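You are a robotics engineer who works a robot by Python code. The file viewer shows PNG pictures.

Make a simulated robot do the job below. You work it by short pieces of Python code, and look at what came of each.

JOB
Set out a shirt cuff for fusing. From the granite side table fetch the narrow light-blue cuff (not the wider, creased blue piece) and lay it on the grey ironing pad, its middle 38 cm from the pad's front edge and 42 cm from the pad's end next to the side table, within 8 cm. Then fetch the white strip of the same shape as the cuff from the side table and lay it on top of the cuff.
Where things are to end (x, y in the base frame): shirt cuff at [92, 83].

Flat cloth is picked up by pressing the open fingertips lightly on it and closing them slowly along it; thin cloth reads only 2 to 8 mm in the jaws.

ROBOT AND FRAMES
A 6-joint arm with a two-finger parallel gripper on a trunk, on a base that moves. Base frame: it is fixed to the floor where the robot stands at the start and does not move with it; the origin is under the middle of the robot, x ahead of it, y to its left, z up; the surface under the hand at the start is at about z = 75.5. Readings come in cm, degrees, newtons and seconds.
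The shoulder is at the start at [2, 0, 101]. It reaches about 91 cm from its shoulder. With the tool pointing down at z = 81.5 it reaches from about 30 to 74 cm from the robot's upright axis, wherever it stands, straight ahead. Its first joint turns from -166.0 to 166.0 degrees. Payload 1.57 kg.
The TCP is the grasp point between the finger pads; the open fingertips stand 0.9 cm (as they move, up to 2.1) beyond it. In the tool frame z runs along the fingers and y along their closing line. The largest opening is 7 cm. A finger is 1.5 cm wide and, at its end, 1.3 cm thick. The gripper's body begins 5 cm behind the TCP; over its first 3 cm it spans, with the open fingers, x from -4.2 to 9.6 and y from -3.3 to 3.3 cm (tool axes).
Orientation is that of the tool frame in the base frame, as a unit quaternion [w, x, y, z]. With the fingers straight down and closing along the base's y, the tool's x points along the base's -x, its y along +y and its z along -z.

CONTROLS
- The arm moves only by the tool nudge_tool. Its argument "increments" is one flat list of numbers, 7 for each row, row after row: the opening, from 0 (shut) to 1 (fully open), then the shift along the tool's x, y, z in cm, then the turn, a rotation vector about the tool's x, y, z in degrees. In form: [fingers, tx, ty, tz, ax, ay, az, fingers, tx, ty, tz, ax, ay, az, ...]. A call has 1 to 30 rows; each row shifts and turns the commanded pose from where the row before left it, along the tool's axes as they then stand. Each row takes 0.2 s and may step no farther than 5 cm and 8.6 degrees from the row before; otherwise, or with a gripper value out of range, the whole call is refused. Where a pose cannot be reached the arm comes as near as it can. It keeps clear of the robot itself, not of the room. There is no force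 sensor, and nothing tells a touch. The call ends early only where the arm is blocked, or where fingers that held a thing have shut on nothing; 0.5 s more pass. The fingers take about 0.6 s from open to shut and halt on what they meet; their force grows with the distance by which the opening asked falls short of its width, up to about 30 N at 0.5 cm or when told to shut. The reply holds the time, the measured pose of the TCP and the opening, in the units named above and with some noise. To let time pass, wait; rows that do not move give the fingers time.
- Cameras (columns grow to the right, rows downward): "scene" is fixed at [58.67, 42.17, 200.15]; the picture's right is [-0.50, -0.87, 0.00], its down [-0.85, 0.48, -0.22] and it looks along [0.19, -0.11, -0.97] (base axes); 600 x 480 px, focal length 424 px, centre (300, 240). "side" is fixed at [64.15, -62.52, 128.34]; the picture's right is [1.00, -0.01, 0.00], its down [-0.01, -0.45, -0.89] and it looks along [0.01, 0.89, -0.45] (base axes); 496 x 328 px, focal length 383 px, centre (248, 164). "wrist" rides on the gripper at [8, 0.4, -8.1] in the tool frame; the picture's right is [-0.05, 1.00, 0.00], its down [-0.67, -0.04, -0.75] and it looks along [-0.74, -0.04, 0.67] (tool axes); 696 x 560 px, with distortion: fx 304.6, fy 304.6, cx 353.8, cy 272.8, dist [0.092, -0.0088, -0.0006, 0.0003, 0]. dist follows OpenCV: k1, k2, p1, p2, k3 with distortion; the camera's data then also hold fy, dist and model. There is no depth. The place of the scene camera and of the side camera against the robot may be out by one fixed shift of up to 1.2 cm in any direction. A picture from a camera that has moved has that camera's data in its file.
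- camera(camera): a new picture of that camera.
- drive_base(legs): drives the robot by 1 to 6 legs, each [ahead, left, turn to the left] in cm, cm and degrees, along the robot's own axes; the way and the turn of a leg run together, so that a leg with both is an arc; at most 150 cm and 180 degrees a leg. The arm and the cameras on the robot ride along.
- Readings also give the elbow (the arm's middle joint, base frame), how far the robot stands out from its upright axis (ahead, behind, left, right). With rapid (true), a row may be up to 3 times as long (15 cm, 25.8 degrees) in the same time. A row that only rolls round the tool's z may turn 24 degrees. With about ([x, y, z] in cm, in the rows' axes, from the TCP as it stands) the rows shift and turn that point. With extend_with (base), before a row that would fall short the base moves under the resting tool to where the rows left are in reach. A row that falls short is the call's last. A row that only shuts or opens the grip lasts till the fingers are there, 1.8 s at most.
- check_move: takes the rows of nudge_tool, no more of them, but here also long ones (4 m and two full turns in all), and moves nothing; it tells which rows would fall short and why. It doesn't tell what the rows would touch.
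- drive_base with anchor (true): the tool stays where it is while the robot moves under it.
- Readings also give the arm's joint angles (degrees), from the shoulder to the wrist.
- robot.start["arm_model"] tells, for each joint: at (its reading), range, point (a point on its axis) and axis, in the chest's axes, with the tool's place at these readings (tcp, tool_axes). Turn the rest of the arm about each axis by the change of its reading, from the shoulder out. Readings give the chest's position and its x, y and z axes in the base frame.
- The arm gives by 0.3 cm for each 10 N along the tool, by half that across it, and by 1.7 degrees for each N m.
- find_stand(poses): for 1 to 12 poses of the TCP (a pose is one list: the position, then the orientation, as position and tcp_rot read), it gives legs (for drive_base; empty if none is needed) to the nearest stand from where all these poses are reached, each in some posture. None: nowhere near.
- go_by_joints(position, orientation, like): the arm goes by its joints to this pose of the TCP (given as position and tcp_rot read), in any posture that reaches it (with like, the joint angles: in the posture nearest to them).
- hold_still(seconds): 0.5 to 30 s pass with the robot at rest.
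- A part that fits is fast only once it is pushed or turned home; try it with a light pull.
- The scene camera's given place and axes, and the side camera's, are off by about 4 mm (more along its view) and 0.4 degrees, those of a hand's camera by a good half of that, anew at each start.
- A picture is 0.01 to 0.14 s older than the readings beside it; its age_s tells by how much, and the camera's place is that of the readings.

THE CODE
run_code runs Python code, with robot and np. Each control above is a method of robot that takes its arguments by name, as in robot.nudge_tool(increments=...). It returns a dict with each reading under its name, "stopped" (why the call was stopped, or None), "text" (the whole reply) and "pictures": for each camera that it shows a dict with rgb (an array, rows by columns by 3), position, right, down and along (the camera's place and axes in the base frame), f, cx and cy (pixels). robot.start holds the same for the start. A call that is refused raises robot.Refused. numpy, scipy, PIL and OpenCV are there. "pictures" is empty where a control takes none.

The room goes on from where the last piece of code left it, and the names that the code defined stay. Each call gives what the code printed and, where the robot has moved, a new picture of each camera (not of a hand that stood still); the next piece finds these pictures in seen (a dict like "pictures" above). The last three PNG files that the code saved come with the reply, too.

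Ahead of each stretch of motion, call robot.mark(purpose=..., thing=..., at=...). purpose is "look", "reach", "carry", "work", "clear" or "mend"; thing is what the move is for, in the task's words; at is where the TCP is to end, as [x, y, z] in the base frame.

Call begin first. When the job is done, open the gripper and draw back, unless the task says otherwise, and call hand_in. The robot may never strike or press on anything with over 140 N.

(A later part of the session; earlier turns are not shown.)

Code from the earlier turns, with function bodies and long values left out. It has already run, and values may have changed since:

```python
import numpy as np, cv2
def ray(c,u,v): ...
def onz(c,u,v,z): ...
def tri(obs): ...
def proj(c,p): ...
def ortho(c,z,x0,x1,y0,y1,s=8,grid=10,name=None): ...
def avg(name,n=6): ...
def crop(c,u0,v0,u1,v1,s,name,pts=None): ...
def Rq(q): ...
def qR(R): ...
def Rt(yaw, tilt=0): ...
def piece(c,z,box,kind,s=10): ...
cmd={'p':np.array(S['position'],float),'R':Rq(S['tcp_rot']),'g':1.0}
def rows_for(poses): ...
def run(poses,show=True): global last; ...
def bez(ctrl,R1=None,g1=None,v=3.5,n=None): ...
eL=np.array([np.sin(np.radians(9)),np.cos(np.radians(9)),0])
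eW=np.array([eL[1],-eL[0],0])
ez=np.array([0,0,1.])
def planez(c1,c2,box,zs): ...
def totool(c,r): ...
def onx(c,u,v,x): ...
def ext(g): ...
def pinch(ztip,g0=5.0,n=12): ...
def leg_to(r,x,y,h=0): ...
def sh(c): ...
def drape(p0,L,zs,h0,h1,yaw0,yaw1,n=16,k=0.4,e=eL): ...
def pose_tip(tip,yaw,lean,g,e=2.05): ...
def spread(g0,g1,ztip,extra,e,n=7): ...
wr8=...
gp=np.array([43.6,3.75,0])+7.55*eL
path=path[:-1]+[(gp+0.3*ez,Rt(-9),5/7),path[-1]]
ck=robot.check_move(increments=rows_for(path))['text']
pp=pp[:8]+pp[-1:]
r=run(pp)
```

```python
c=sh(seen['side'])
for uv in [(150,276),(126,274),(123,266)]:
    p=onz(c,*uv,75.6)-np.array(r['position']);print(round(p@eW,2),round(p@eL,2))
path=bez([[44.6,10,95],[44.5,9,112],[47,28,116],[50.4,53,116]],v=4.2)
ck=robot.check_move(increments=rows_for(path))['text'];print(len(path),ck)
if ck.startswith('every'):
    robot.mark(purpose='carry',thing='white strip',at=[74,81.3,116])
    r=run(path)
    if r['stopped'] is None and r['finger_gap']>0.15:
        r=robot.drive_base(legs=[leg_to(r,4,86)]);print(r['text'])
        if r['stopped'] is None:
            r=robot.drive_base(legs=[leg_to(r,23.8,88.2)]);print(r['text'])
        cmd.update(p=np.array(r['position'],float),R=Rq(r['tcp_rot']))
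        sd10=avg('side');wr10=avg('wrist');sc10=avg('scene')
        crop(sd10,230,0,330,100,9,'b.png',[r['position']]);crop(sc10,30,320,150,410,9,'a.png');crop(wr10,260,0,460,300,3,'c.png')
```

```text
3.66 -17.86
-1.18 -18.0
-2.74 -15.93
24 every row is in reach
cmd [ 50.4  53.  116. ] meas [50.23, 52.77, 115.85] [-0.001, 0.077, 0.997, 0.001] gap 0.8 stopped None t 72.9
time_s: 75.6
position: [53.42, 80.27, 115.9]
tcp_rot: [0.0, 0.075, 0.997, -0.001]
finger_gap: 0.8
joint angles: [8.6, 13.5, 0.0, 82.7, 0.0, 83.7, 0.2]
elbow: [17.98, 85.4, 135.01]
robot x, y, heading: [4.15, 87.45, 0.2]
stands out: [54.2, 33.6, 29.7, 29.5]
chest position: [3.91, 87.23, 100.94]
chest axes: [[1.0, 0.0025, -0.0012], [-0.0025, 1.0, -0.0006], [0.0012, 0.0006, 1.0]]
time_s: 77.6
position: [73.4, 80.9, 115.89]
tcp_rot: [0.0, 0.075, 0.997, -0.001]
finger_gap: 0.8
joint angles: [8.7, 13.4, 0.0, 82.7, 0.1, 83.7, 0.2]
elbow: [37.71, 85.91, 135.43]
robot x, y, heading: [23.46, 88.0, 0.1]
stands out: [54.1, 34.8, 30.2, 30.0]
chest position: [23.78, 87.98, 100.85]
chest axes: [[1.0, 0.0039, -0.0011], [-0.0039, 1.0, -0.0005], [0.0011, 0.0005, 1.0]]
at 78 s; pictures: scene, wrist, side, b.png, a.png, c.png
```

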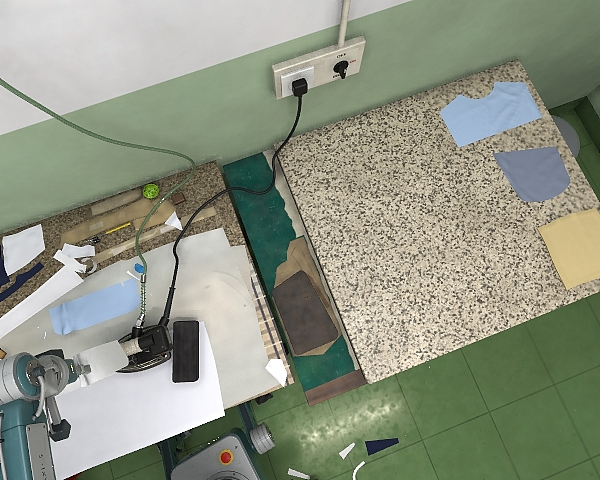

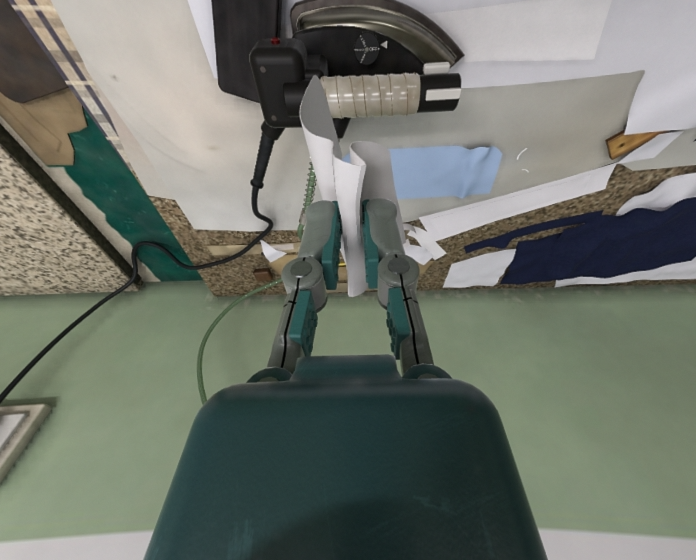

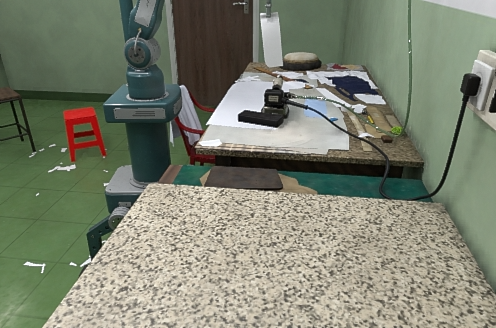

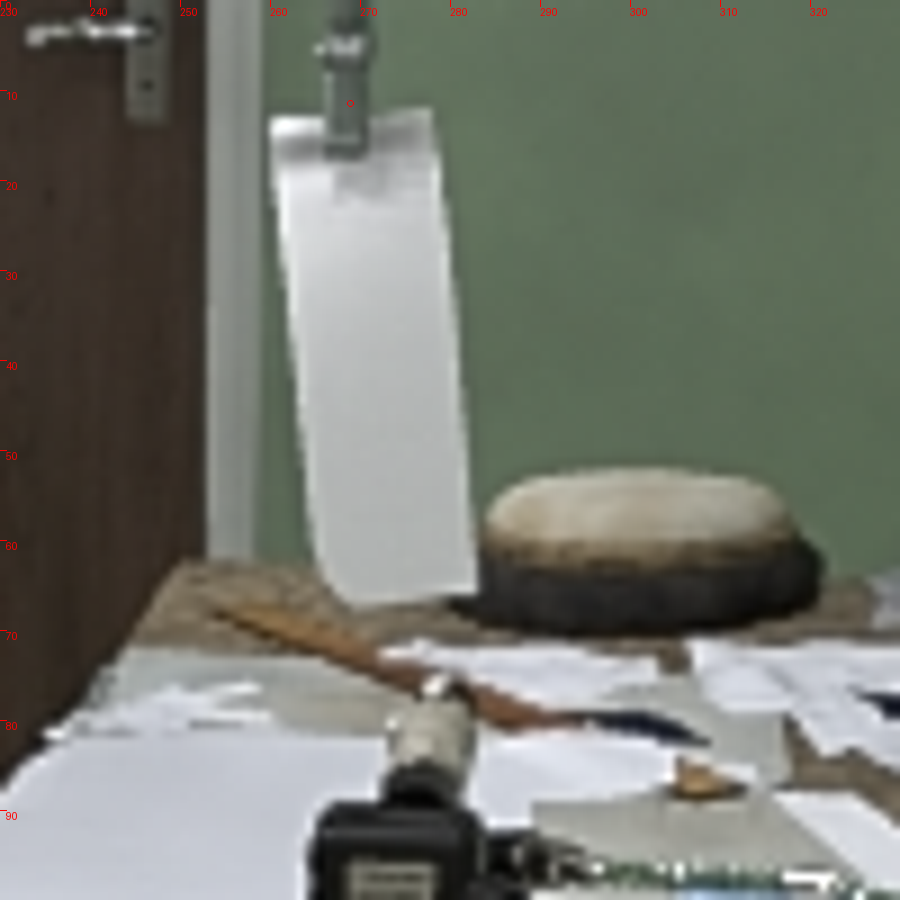

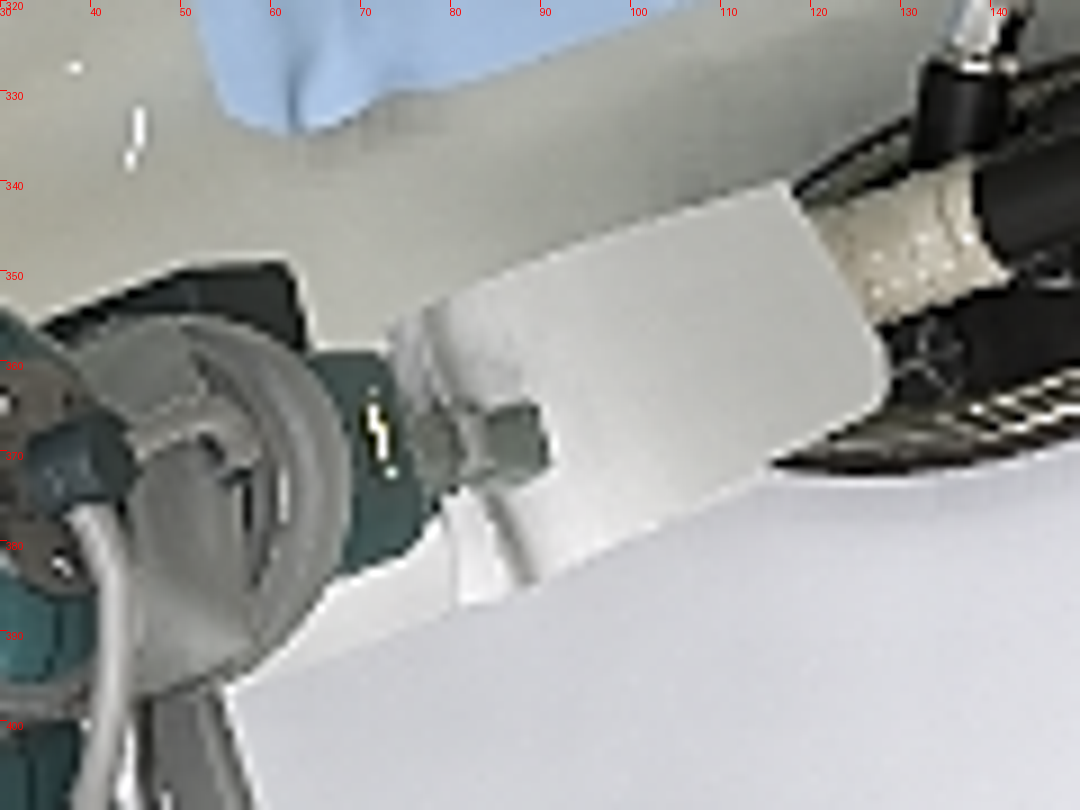

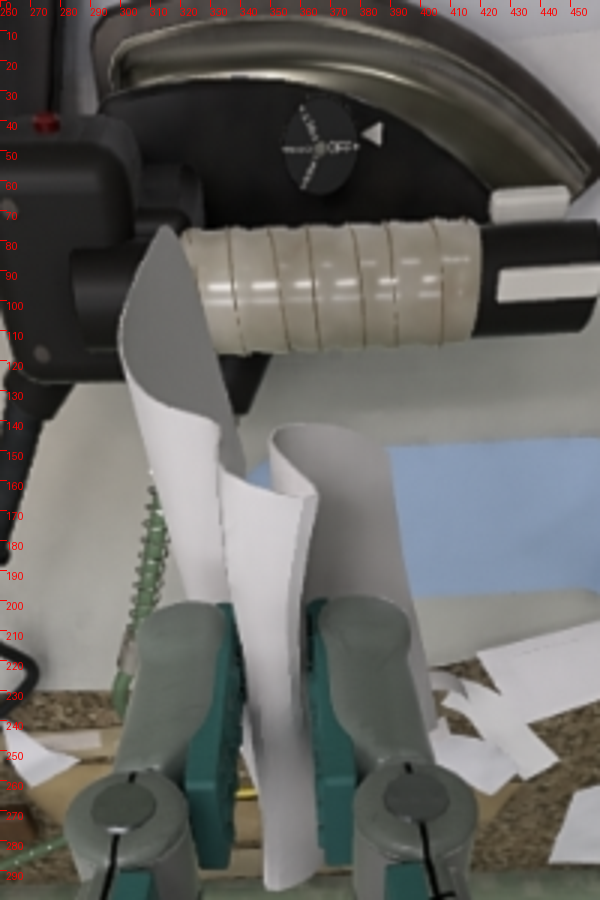

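```python
r10=r
sd10=avg('side');wr10=avg('wrist');sc10=avg('scene')
crop(sd10,230,0,330,100,9,'b.png',[r['position']]);crop(sc10,30,270,150,400,9,'a.png');crop(wr10,260,0,520,300,3,'c.png')
print(piece(sh(sc10),78.5,(85,103,73,103),'b'))
print(onz(wr10,490,194,78.5),onz(wr8,436,163,78.5))
```

```text
[ 94.33  87.14   9.1   25.42  -9.25 215.91]
[100.34  99.19  78.5 ] [100.14  99.32  78.5 ]
at 78 s; pictures: b.png, a.png, c.png
```

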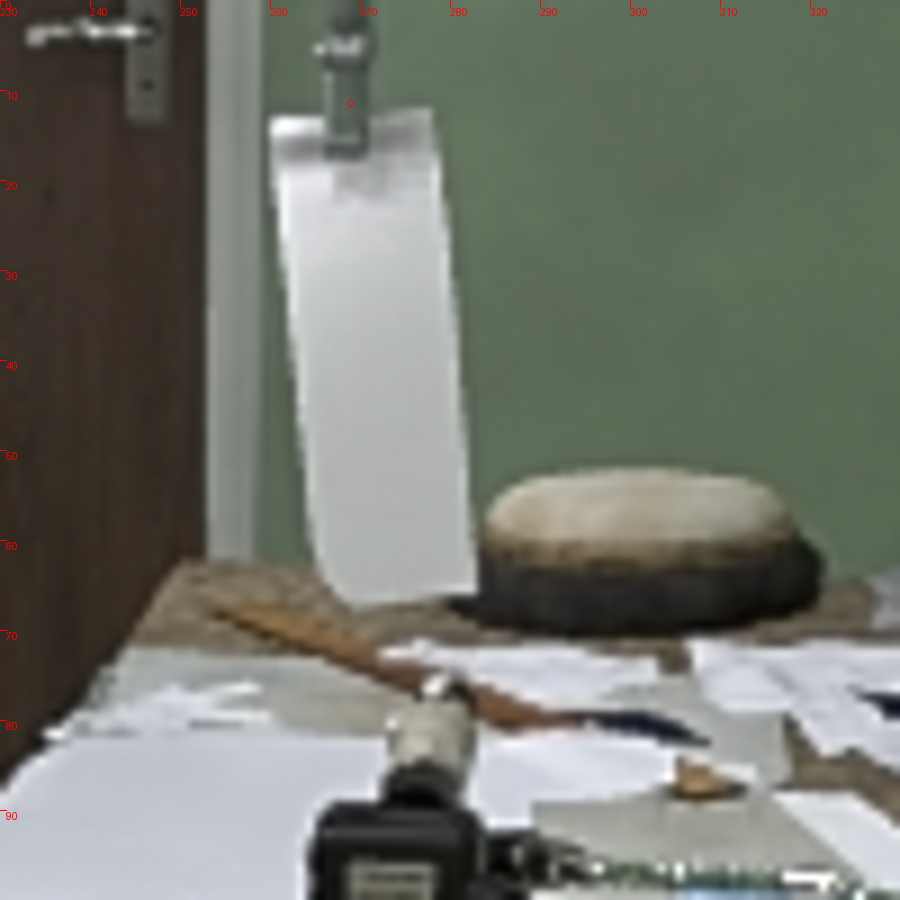

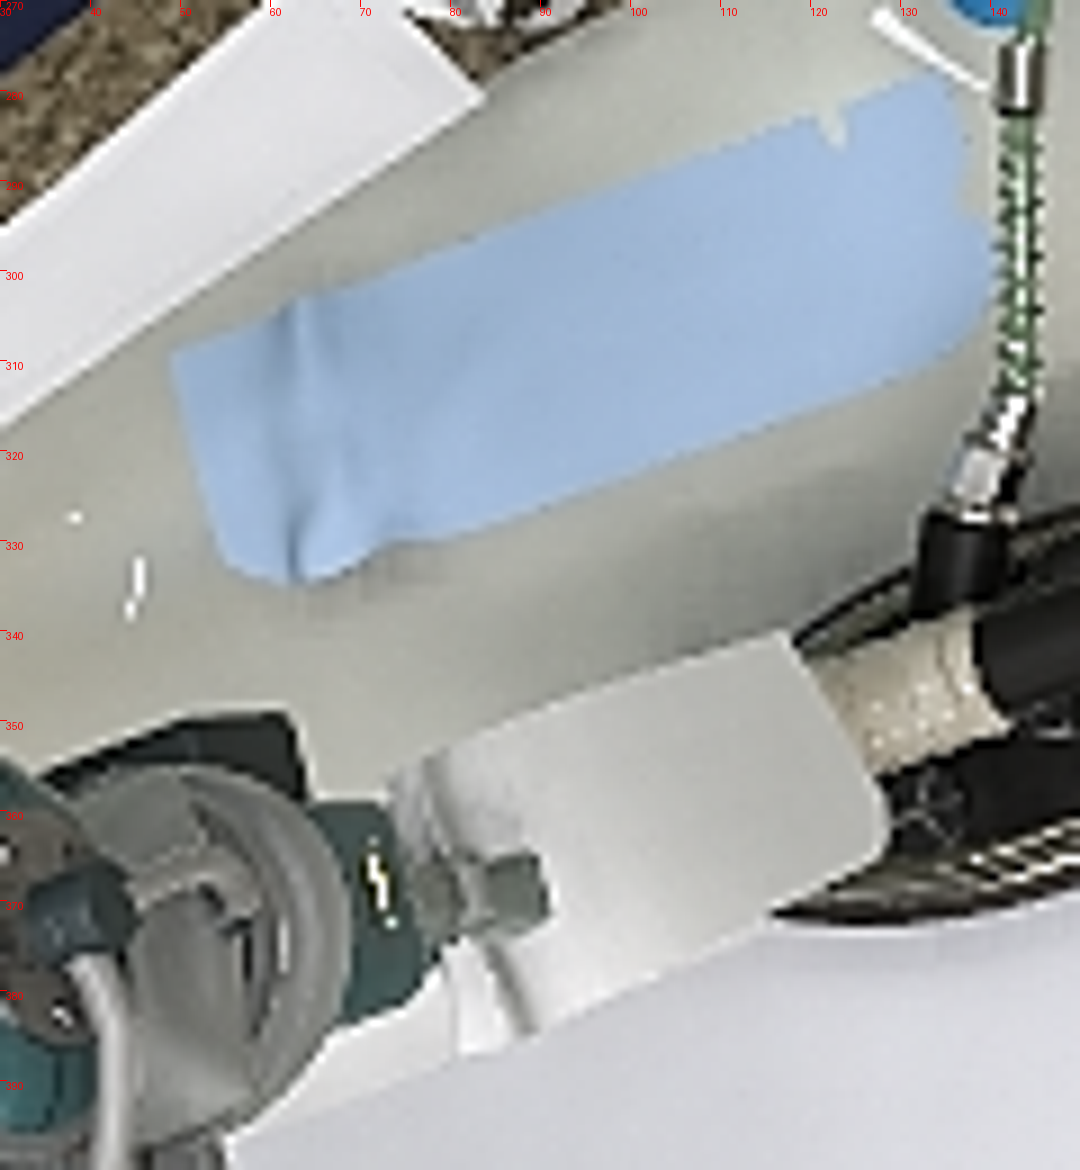

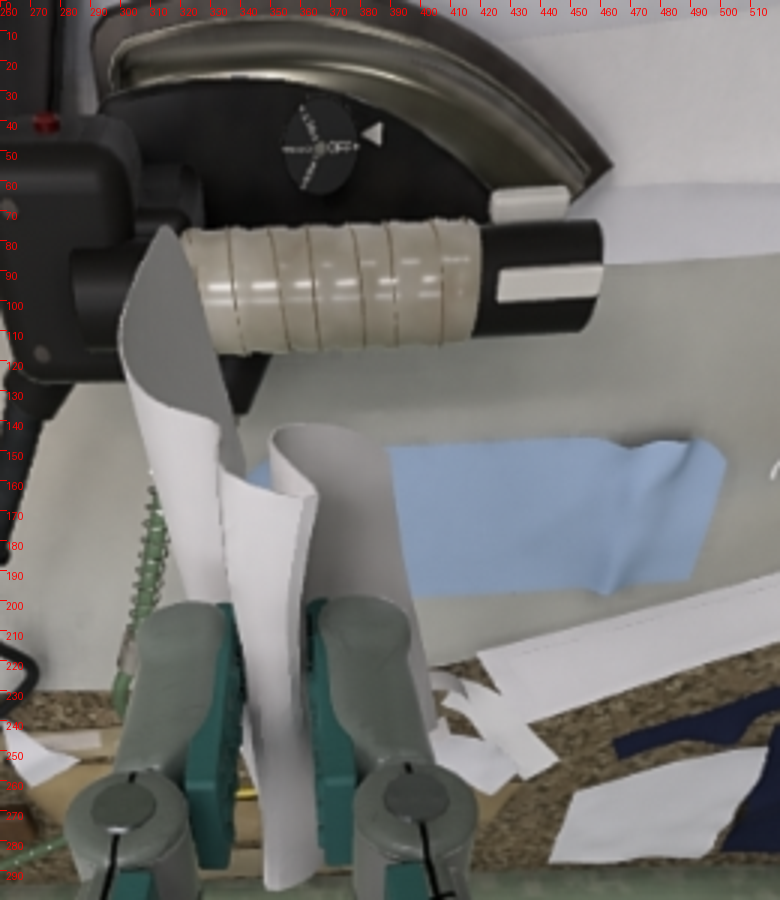

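```python
T=np.array(r10['position'])
for n,a,b in [('far corner',(117,340),(283,66)),('near end',(128,360),(268.5,67.5)),('near side',(127.5,365.5),(264.5,61.5)),('fingertip',(90.5,368),(268.3,17.5))]:
    p,e=tri([(sh(sc10),*a),(sh(sd10),*b)]);print(n,p-T,e,proj(wr10,p))
cc=np.array([94.05,87.2,78.5]);a=np.radians(9.5);cL=np.array([np.sin(a),np.cos(a),0]);cW=np.array([cL[1],-cL[0],0])
print('cuff right end',cc-12.7*cL,'strip end goal',cc-11.6*cL,'tcp final',cc+(17.9-11.6)*cL)
```

```text
far corner [  5.67  -2.15 -18.68] [0.31, 0.31] [342.99 157.1 ]
near end [  0.3   -2.32 -19.18] [0.3, 0.3] [325.36  89.33]
near side [ -1.17  -2.53 -16.94] [0.37, 0.37] [314.9   78.28]
fingertip [-0.1  -1.66 -1.87] [0.35, 0.35] [314.32 226.52]
cuff right end [91.95 74.67 78.5 ] strip end goal [92.14 75.76 78.5 ] tcp final [95.09 93.41 78.5 ]
at 78 s; pictures: none, as the robot has not moved
```

```python
td=np.array([90.5,77.9,98.9])
path=bez([[85,81,116.3],[90.5,80.5,114.5],[90.5,78.3,107],td],Rt(-22),0,v=2.6)
for p,_,_ in path: print(p,end=' ')
ck=robot.check_move(increments=rows_for(path))['text'];print(ck)
if ck.startswith('every'):
    robot.mark(purpose='carry',thing='white strip',at=td.tolist())
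    r=run(path)
    sd11=avg('side');wr11=avg('wrist');sc11=avg('scene')
    crop(sd11,270,40,360,130,10,'b.png');crop(sc11,40,250,160,350,10,'a.png');crop(wr11,220,0,660,300,3,'c.png')
```

```text
[ 74.11  80.91 115.91] [ 75.28  80.91 115.93] [ 76.84  80.91 115.93] [ 78.72  80.88 115.86] [ 80.86  80.82 115.65] [ 83.15  80.7  115.19] [ 85.44  80.46 114.31] [ 87.47  80.1  112.85] [ 88.92  79.63 110.84] [ 89.77  79.16 108.57] [ 90.2   78.74 106.31] [ 90.4   78.42 104.2 ] [ 90.47  78.18 102.33] [ 90.5   78.03 100.78] [90.5  77.94 99.61] [90.5 77.9 98.9] every row is in reach
cmd [90.5 77.9 98.9] meas [90.47, 77.87, 99.03] [-0.001, 0.192, 0.981, 0.0] gap 0.82 stopped None t 82.5
at 83 s; pictures: scene, wrist, side, b.png, a.png, c.png
```

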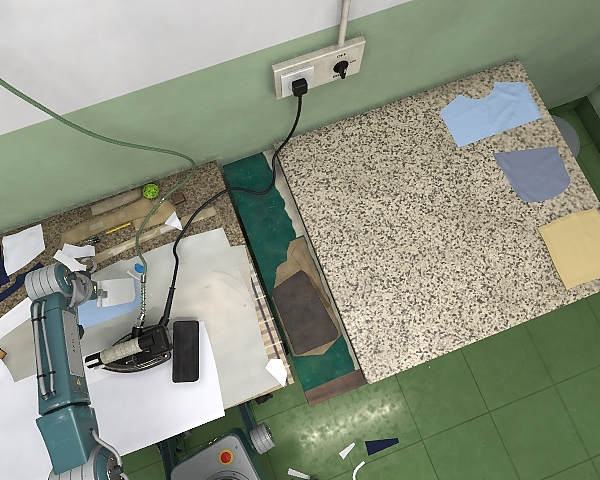

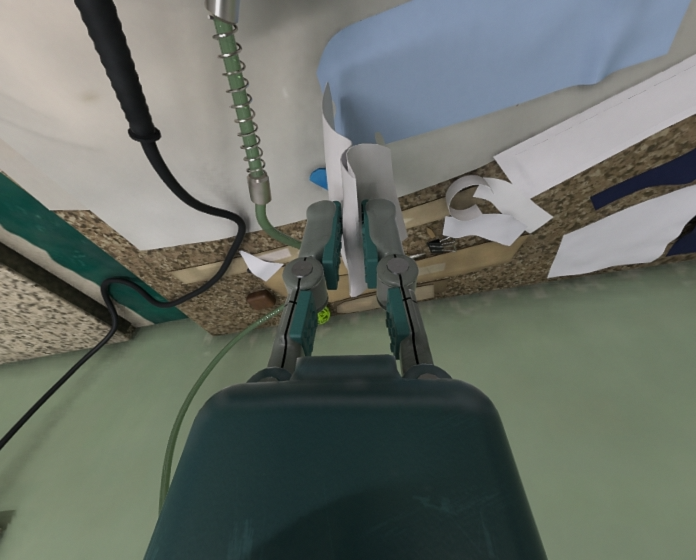

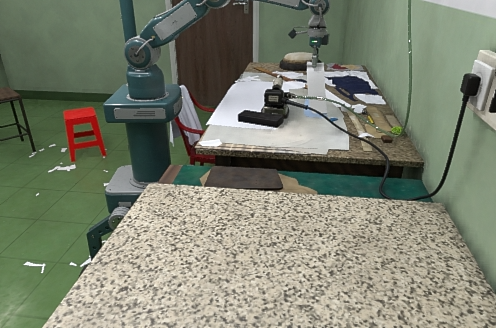

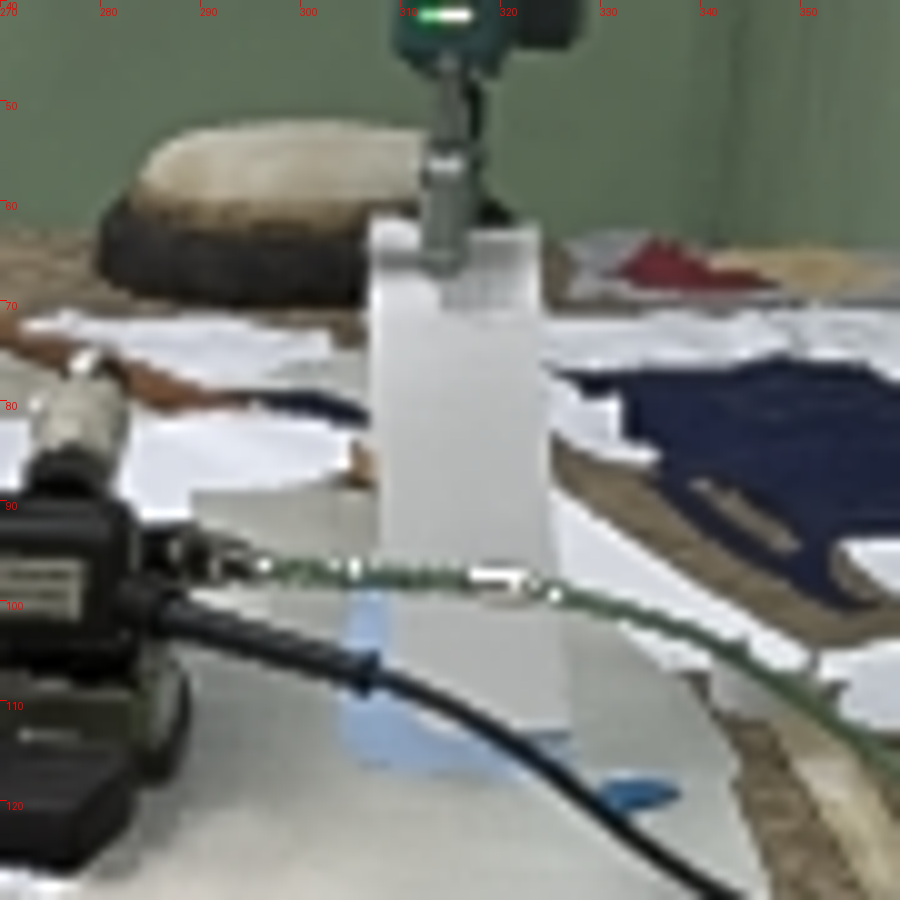

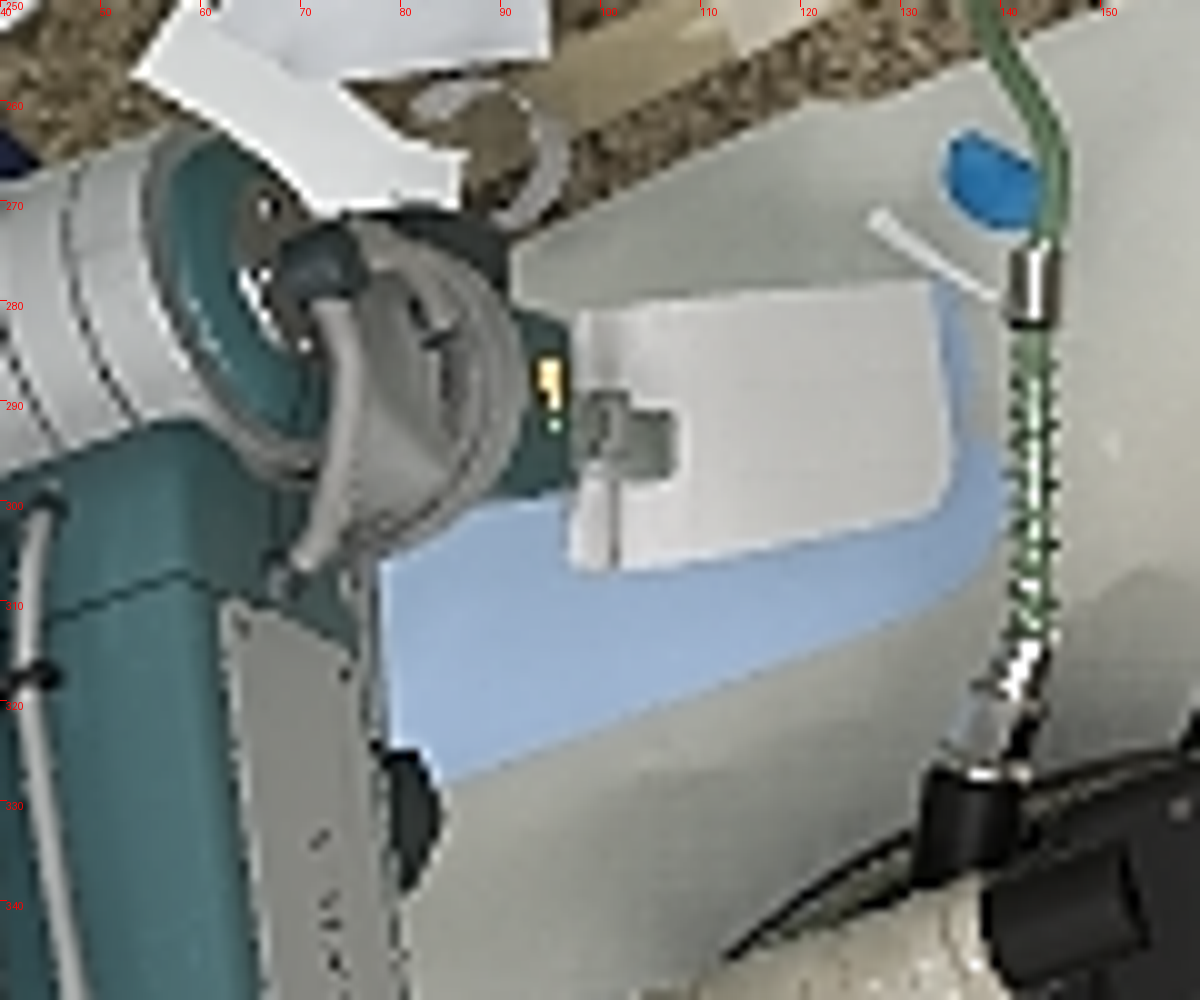

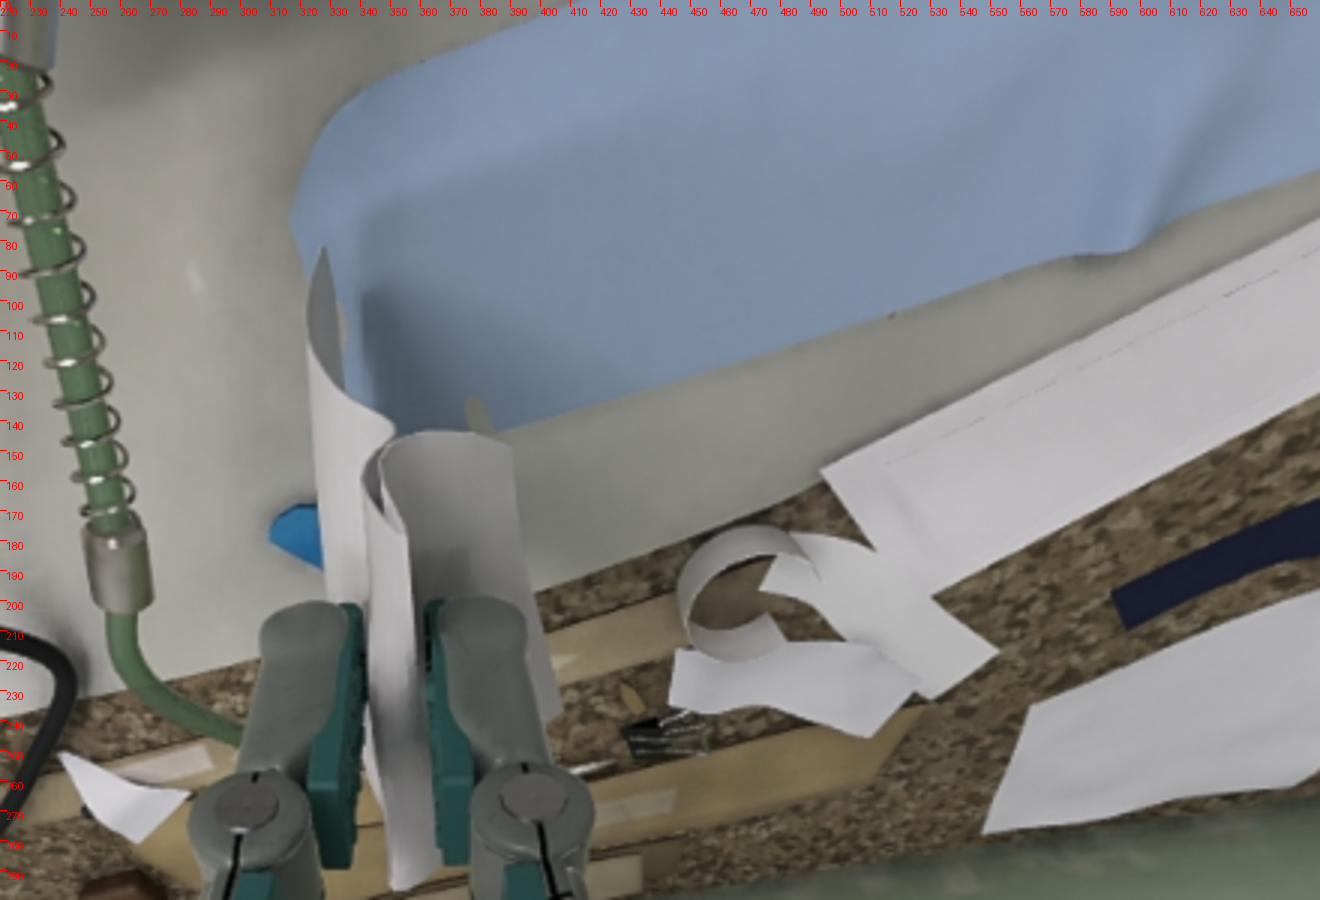

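```python
sd11=avg('side');sc11=avg('scene');wr11=avg('wrist')
crop(sd11,295,95,340,125,20,'b.png');crop(sc11,110,265,150,315,16,'a.png')
pw,e=tri([(sh(sc11),133,278),(sh(sd11),327.3,113.2)]);pc,e2=tri([(sh(sc11),134.8,277.6),(sh(sd11),327.6,118.2)])
print(pw,e,pc,e2,(pw-pc)@cW,(pw-pc)@cL)
o,d=ray(wr11,327.5,82)
for z in (81,82,83): p=onz(wr11,327.5,82,z);print(p,(p-cc)@cW,(p-cc)@cL)
for uv in [(370,18),(317,72),(450,122)]: p=onz(wr11,*uv,78.5);print(p,(p-cc)@cW,(p-cc)@cL)
```

```text
[96.   73.9  80.49] [0.21, 0.21] [96.4  73.96 78.49] [0.3, 0.3] -0.38075339754557874 -0.12179309520100144
[89.61 76.31 81.  ] -2.5769901784017537 -11.474423985215777
[89.37 76.51 82.  ] -2.845823985714965 -11.319333046313398
[89.14 76.7  83.  ] -3.1146577930281754 -11.16424210741102
[88.16 80.43 78.5 ] -4.69618036661768 -7.646786190110819
[89.28 75.38 78.5 ] -2.7585797317017184 -12.445575759102423
[97.62 84.23 78.5 ] 4.010169929524112 -2.3352754337793606
at 83 s; pictures: b.png, a.png
```

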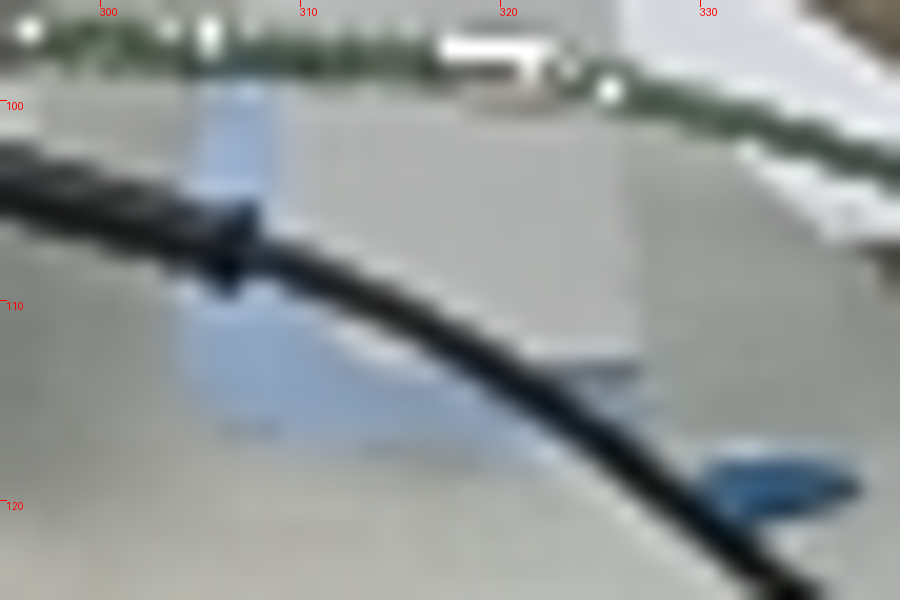

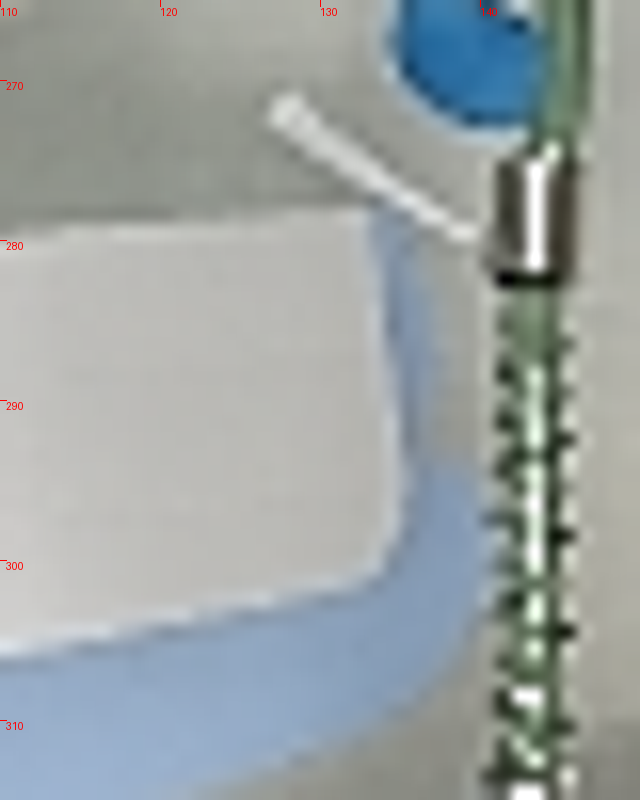

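```python
L=17.9;zs=78.65;k=0.42
E=cc-11.75*cL
def dd(h): h=np.minimum(h,L);return (L-h)+k*(np.sqrt(L*L-h*h)-(L-h))
t0=cmd['p']-1.0*cW
lat0=(t0-E)@cW;al0=(t0-E)@cL;print(lat0,al0,dd(17.0))
hs=np.linspace(17.0,3,300)
B=np.array([E*[1,1,0]+cL*(dd(h)+(al0-dd(17.0))*(h/17)**2)+cW*(-0.3+(lat0+0.3)*h/17)+ez*(zs+2.05+h) for h in hs])
s=np.r_[0,np.cumsum(np.linalg.norm(np.diff(B,axis=0),axis=1))]
path=[(cmd['p']-0.4*cW-0.15*ez,Rt(-20),0),(cmd['p']-0.8*cW-0.4*ez,Rt(-18),0),(t0-0.75*ez,Rt(-16.5),0),(B[0],Rt(-16),0)]
n=16
for i in range(1,n+1):
    u=i/n;u=0.5*u+0.5*(3*u*u-2*u**3)
    path.append((np.array([np.interp(u*s[-1],s,B[:,j]) for j in range(3)]),Rt(-16+4*u),0))
for p,_,_ in path: print(p,end=' ')
ck=robot.check_move(increments=rows_for(path))['text'];print(ck)
if ck.startswith('every'):
    robot.mark(purpose='carry',thing='white strip',at=path[-1][0].tolist())
    r=run(path)
    sd12=avg('side');wr12=avg('wrist');sc12=avg('scene',12)
    crop(sd12,270,60,350,130,12,'b.png');crop(sc12,40,260,160,350,10,'a.png');ortho(wr12,78.6,83,105,70,104,s=30,grid=5,name='o.png')
```

```text
-2.9663711509528667 1.9916249048983474 2.875874253225943
[90.11 77.97 98.75] [89.71 78.03 98.5 ] [89.51 78.07 98.15] [89.51 78.07 97.7 ] [89.68 78.7  97.35] [89.88 79.48 96.86] [90.14 80.38 96.23] [90.42 81.36 95.47] [90.73 82.4  94.6 ] [91.06 83.46 93.63] [91.41 84.53 92.58] [91.76 85.59 91.48] [92.11 86.6  90.34] [92.46 87.57 89.19] [92.79 88.47 88.07] [93.1  89.29 86.99] [93.38 90.02 85.98] [93.63 90.64 85.08] [93.83 91.15 84.31] [94.   91.54 83.7 ] every row is in reach
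cmd [94.   91.54 83.7 ] meas [94.11, 91.8, 83.8] [0.003, 0.107, 0.994, 0.001] gap 0.82 stopped None t 87.1
at 87 s; pictures: scene, wrist, side, b.png, a.png, o.png
```

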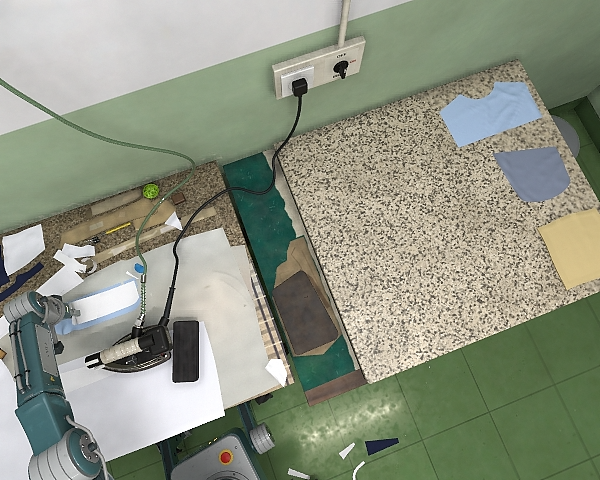

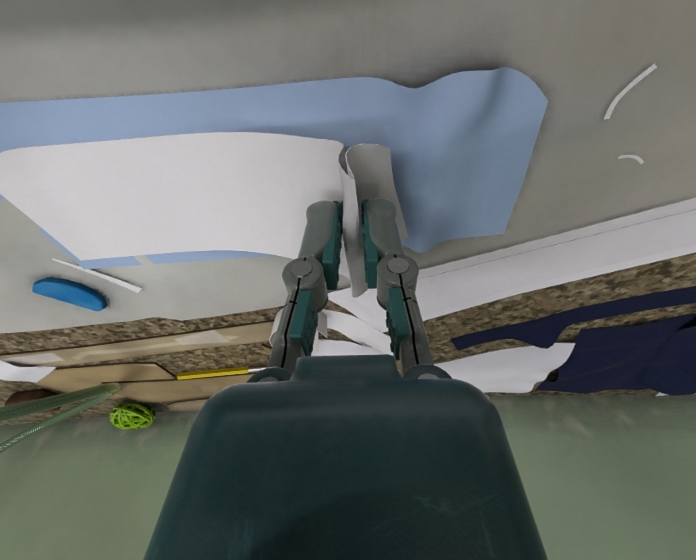

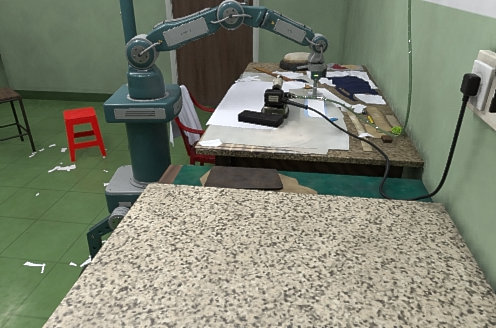

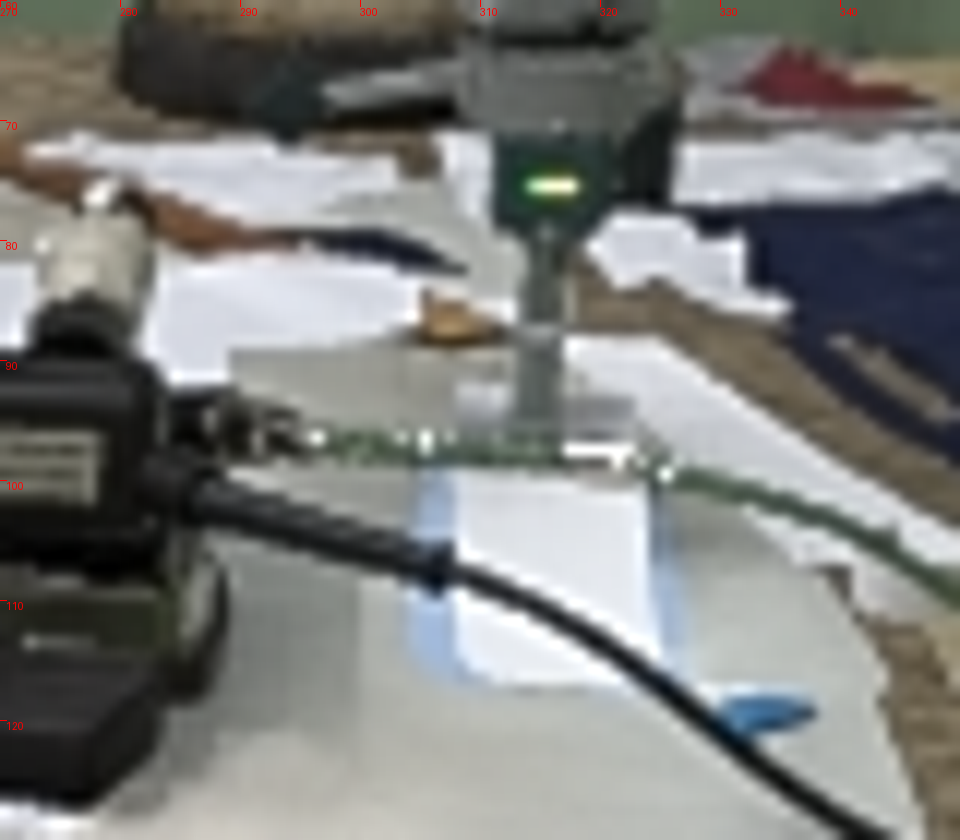

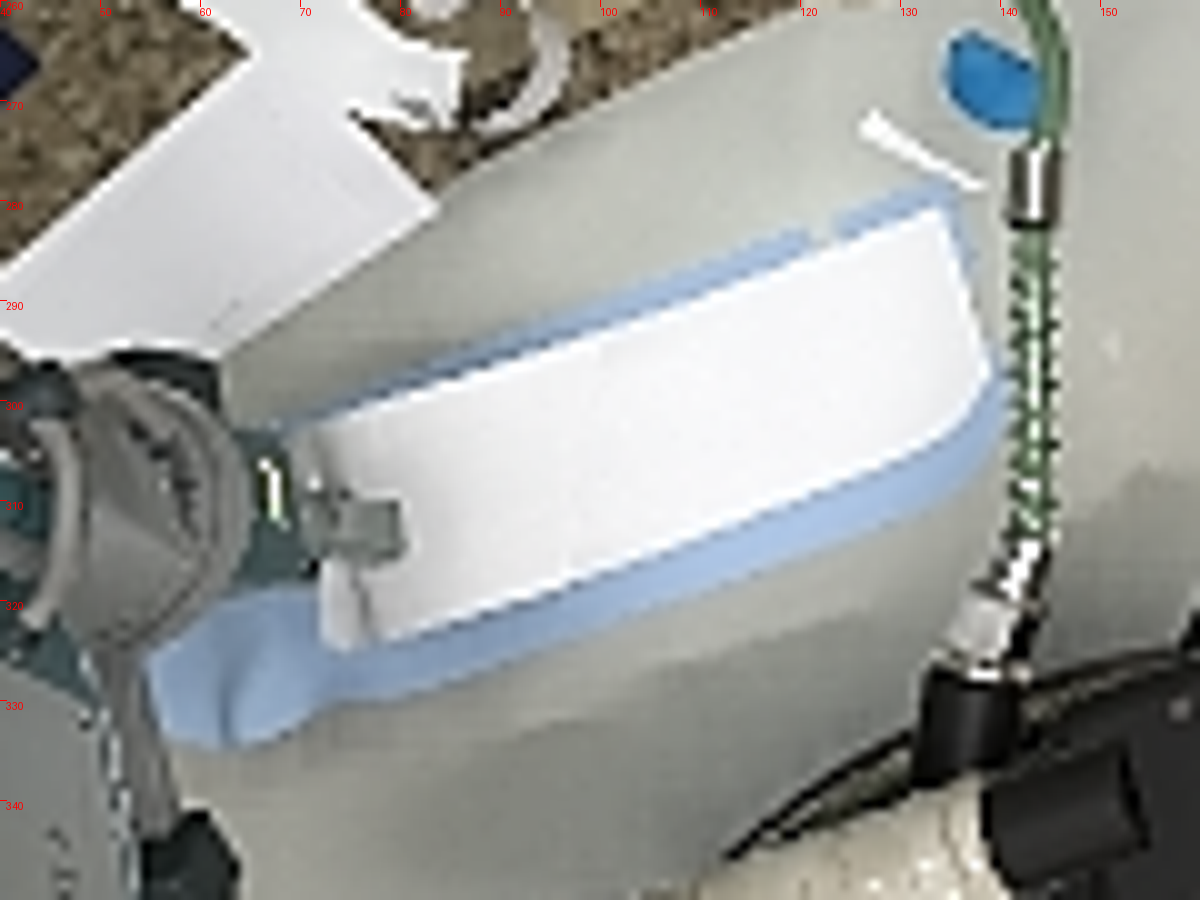

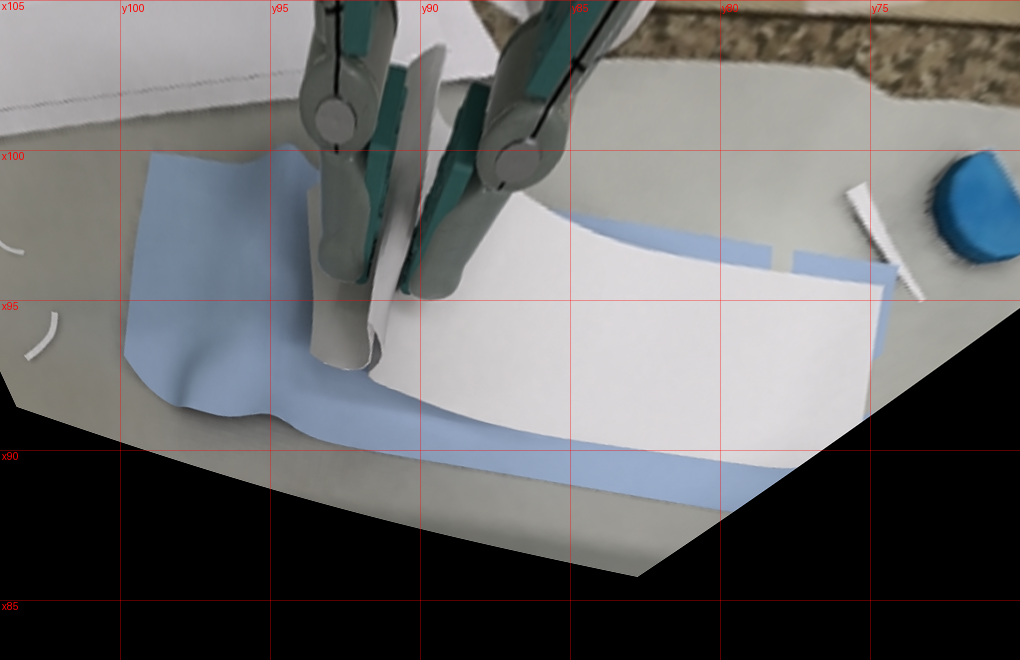

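```python
tip=cmd['p']-2.05*ez
keys=[(0.5,-0.2,4),(1.2,-0.55,9),(1.75,-1.05,12),(1.9,-1.65,11),(1.75,-2.25,7),(1.55,-2.7,3),(1.45,-3.0,0)]
path=[pose_tip(tip+a*cL+z*ez+cW*0.05*z,-11.5,l,0) for a,z,l in keys]
ck=robot.check_move(increments=rows_for(path))['text'];print(ck)
if ck.startswith('every'):
    robot.mark(purpose='carry',thing='white strip',at=path[-1][0].tolist())
    r=run(path);print(r['chest axes'])
    wr13=avg('wrist');sc13=avg('scene',12)
    crop(sc13,40,260,160,350,10,'a.png');crop(wr13,220,90,560,330,4,'b.png')
```

```text
every row is in reach
cmd [94.09 93.   80.7 ] meas [94.18, 93.01, 80.95] [0.003, 0.101, 0.995, 0.003] gap 0.61 stopped None t 89.0
[[1.0, 0.0039, -0.0019], [-0.0039, 1.0, -0.0009], [0.0019, 0.0009, 1.0]]
at 89 s; pictures: scene, wrist, side, a.png, b.png
```

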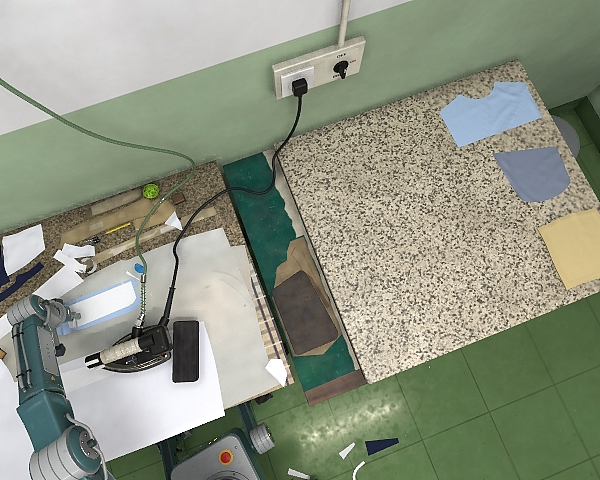

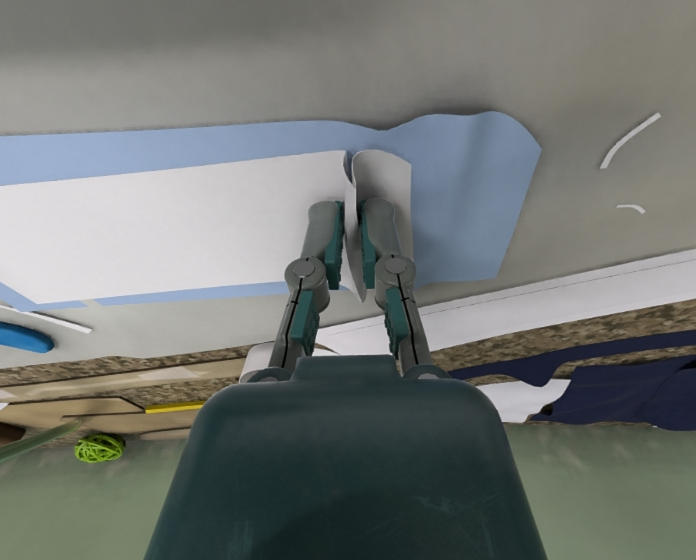

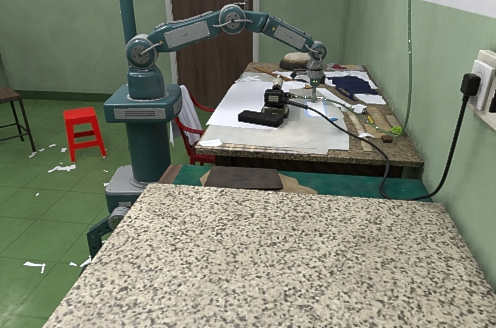

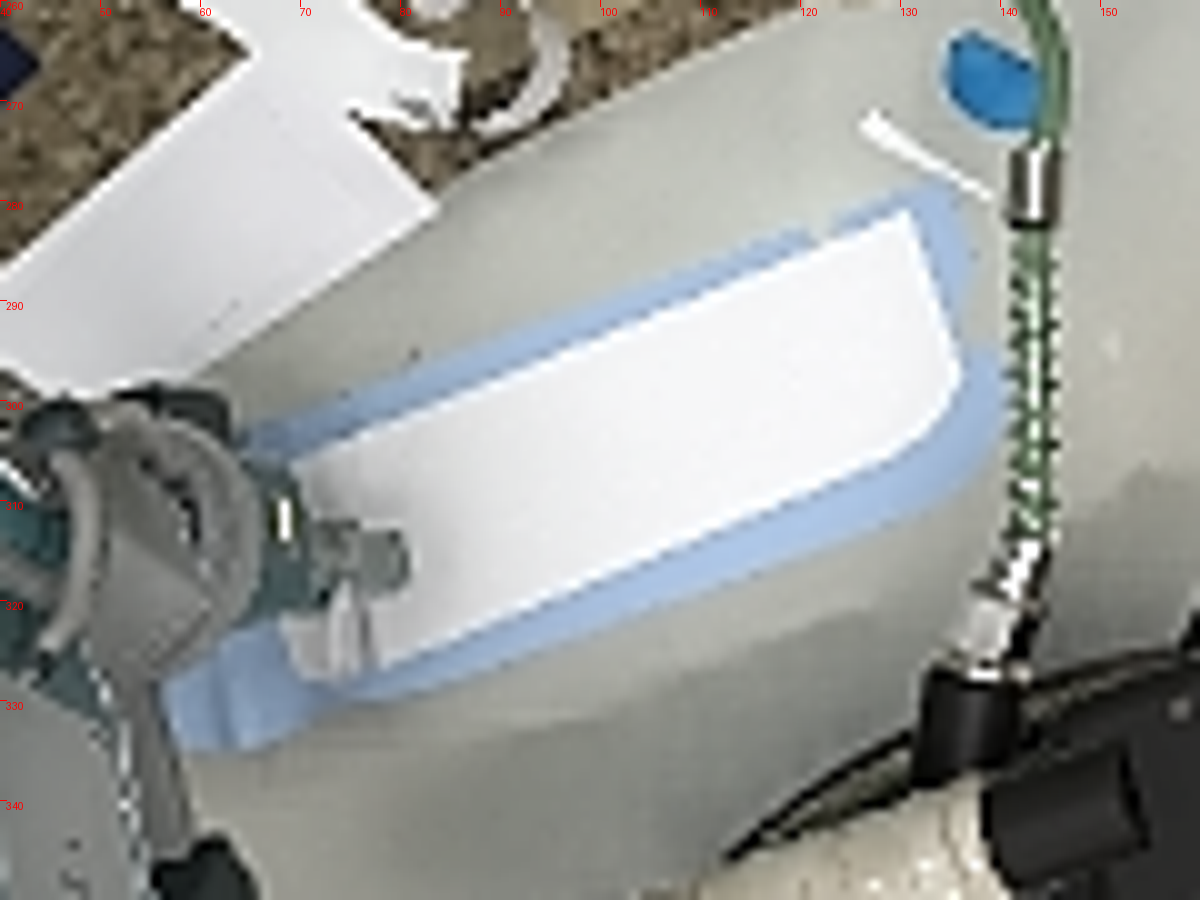

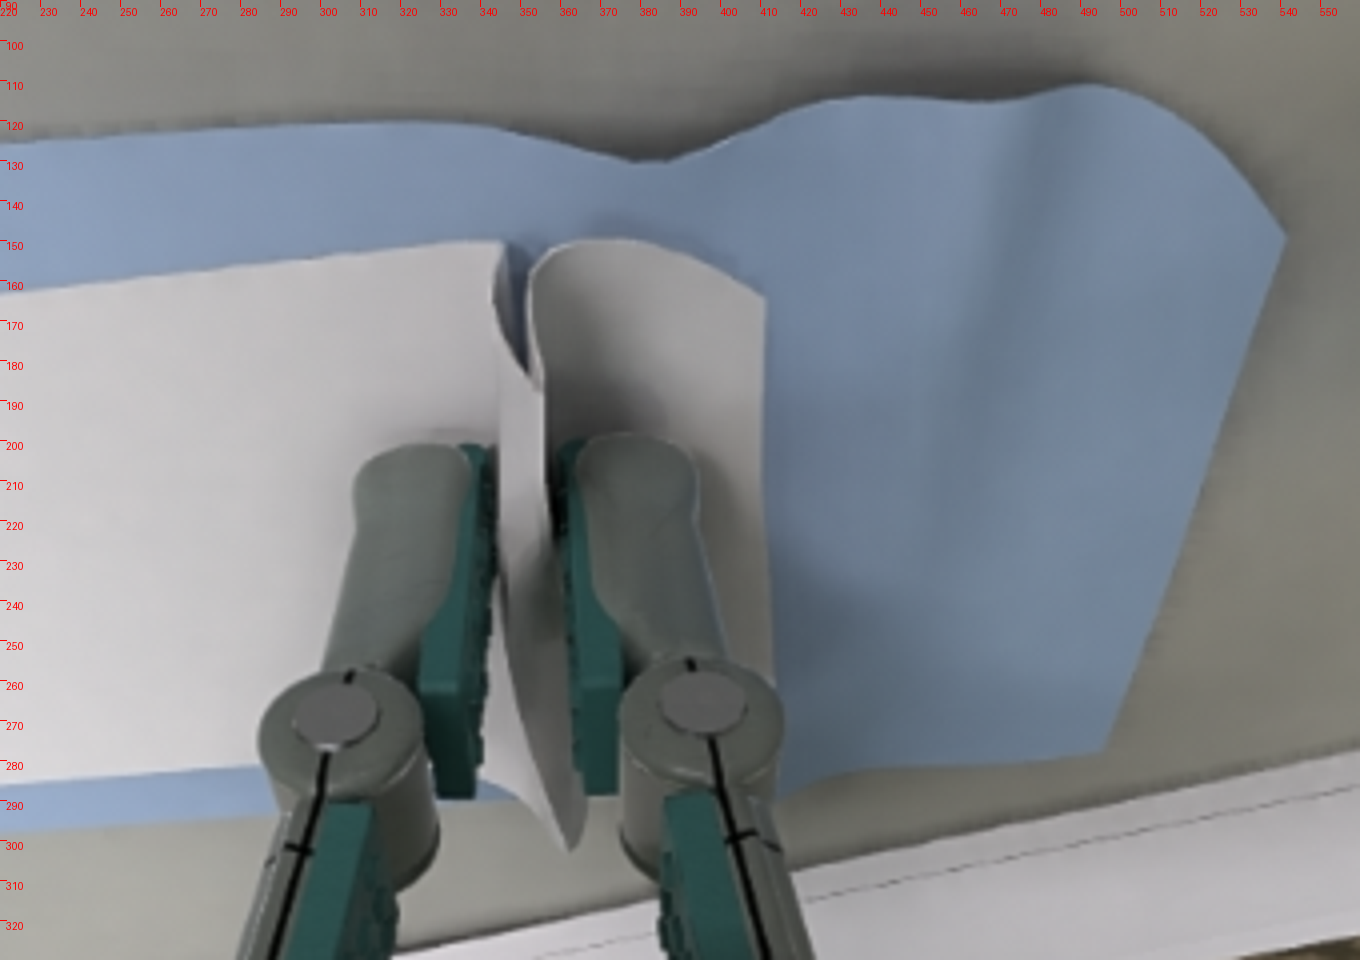

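```python
p0=cmd['p'].copy()
path=[(np.array([p0[0],p0[1],79.1+ext(0.7)]),cmd['R'],0)]+spread(0.8,5.4,79.1,0.0,cL)
robot.mark(purpose='clear',thing='white strip',at=path[-1][0].tolist())
r=run(path)
wr14=avg('wrist');sc14=avg('scene',12)
crop(sc14,40,260,160,350,10,'a.png');crop(wr14,180,90,520,330,4,'b.png')
```

```text
cmd [94.47 95.27 80.63] meas [94.65, 95.39, 80.81] [0.0, 0.101, 0.995, 0.001] gap 5.36 stopped None t 91.2
at 91 s; pictures: scene, wrist, side, a.png, b.png
```

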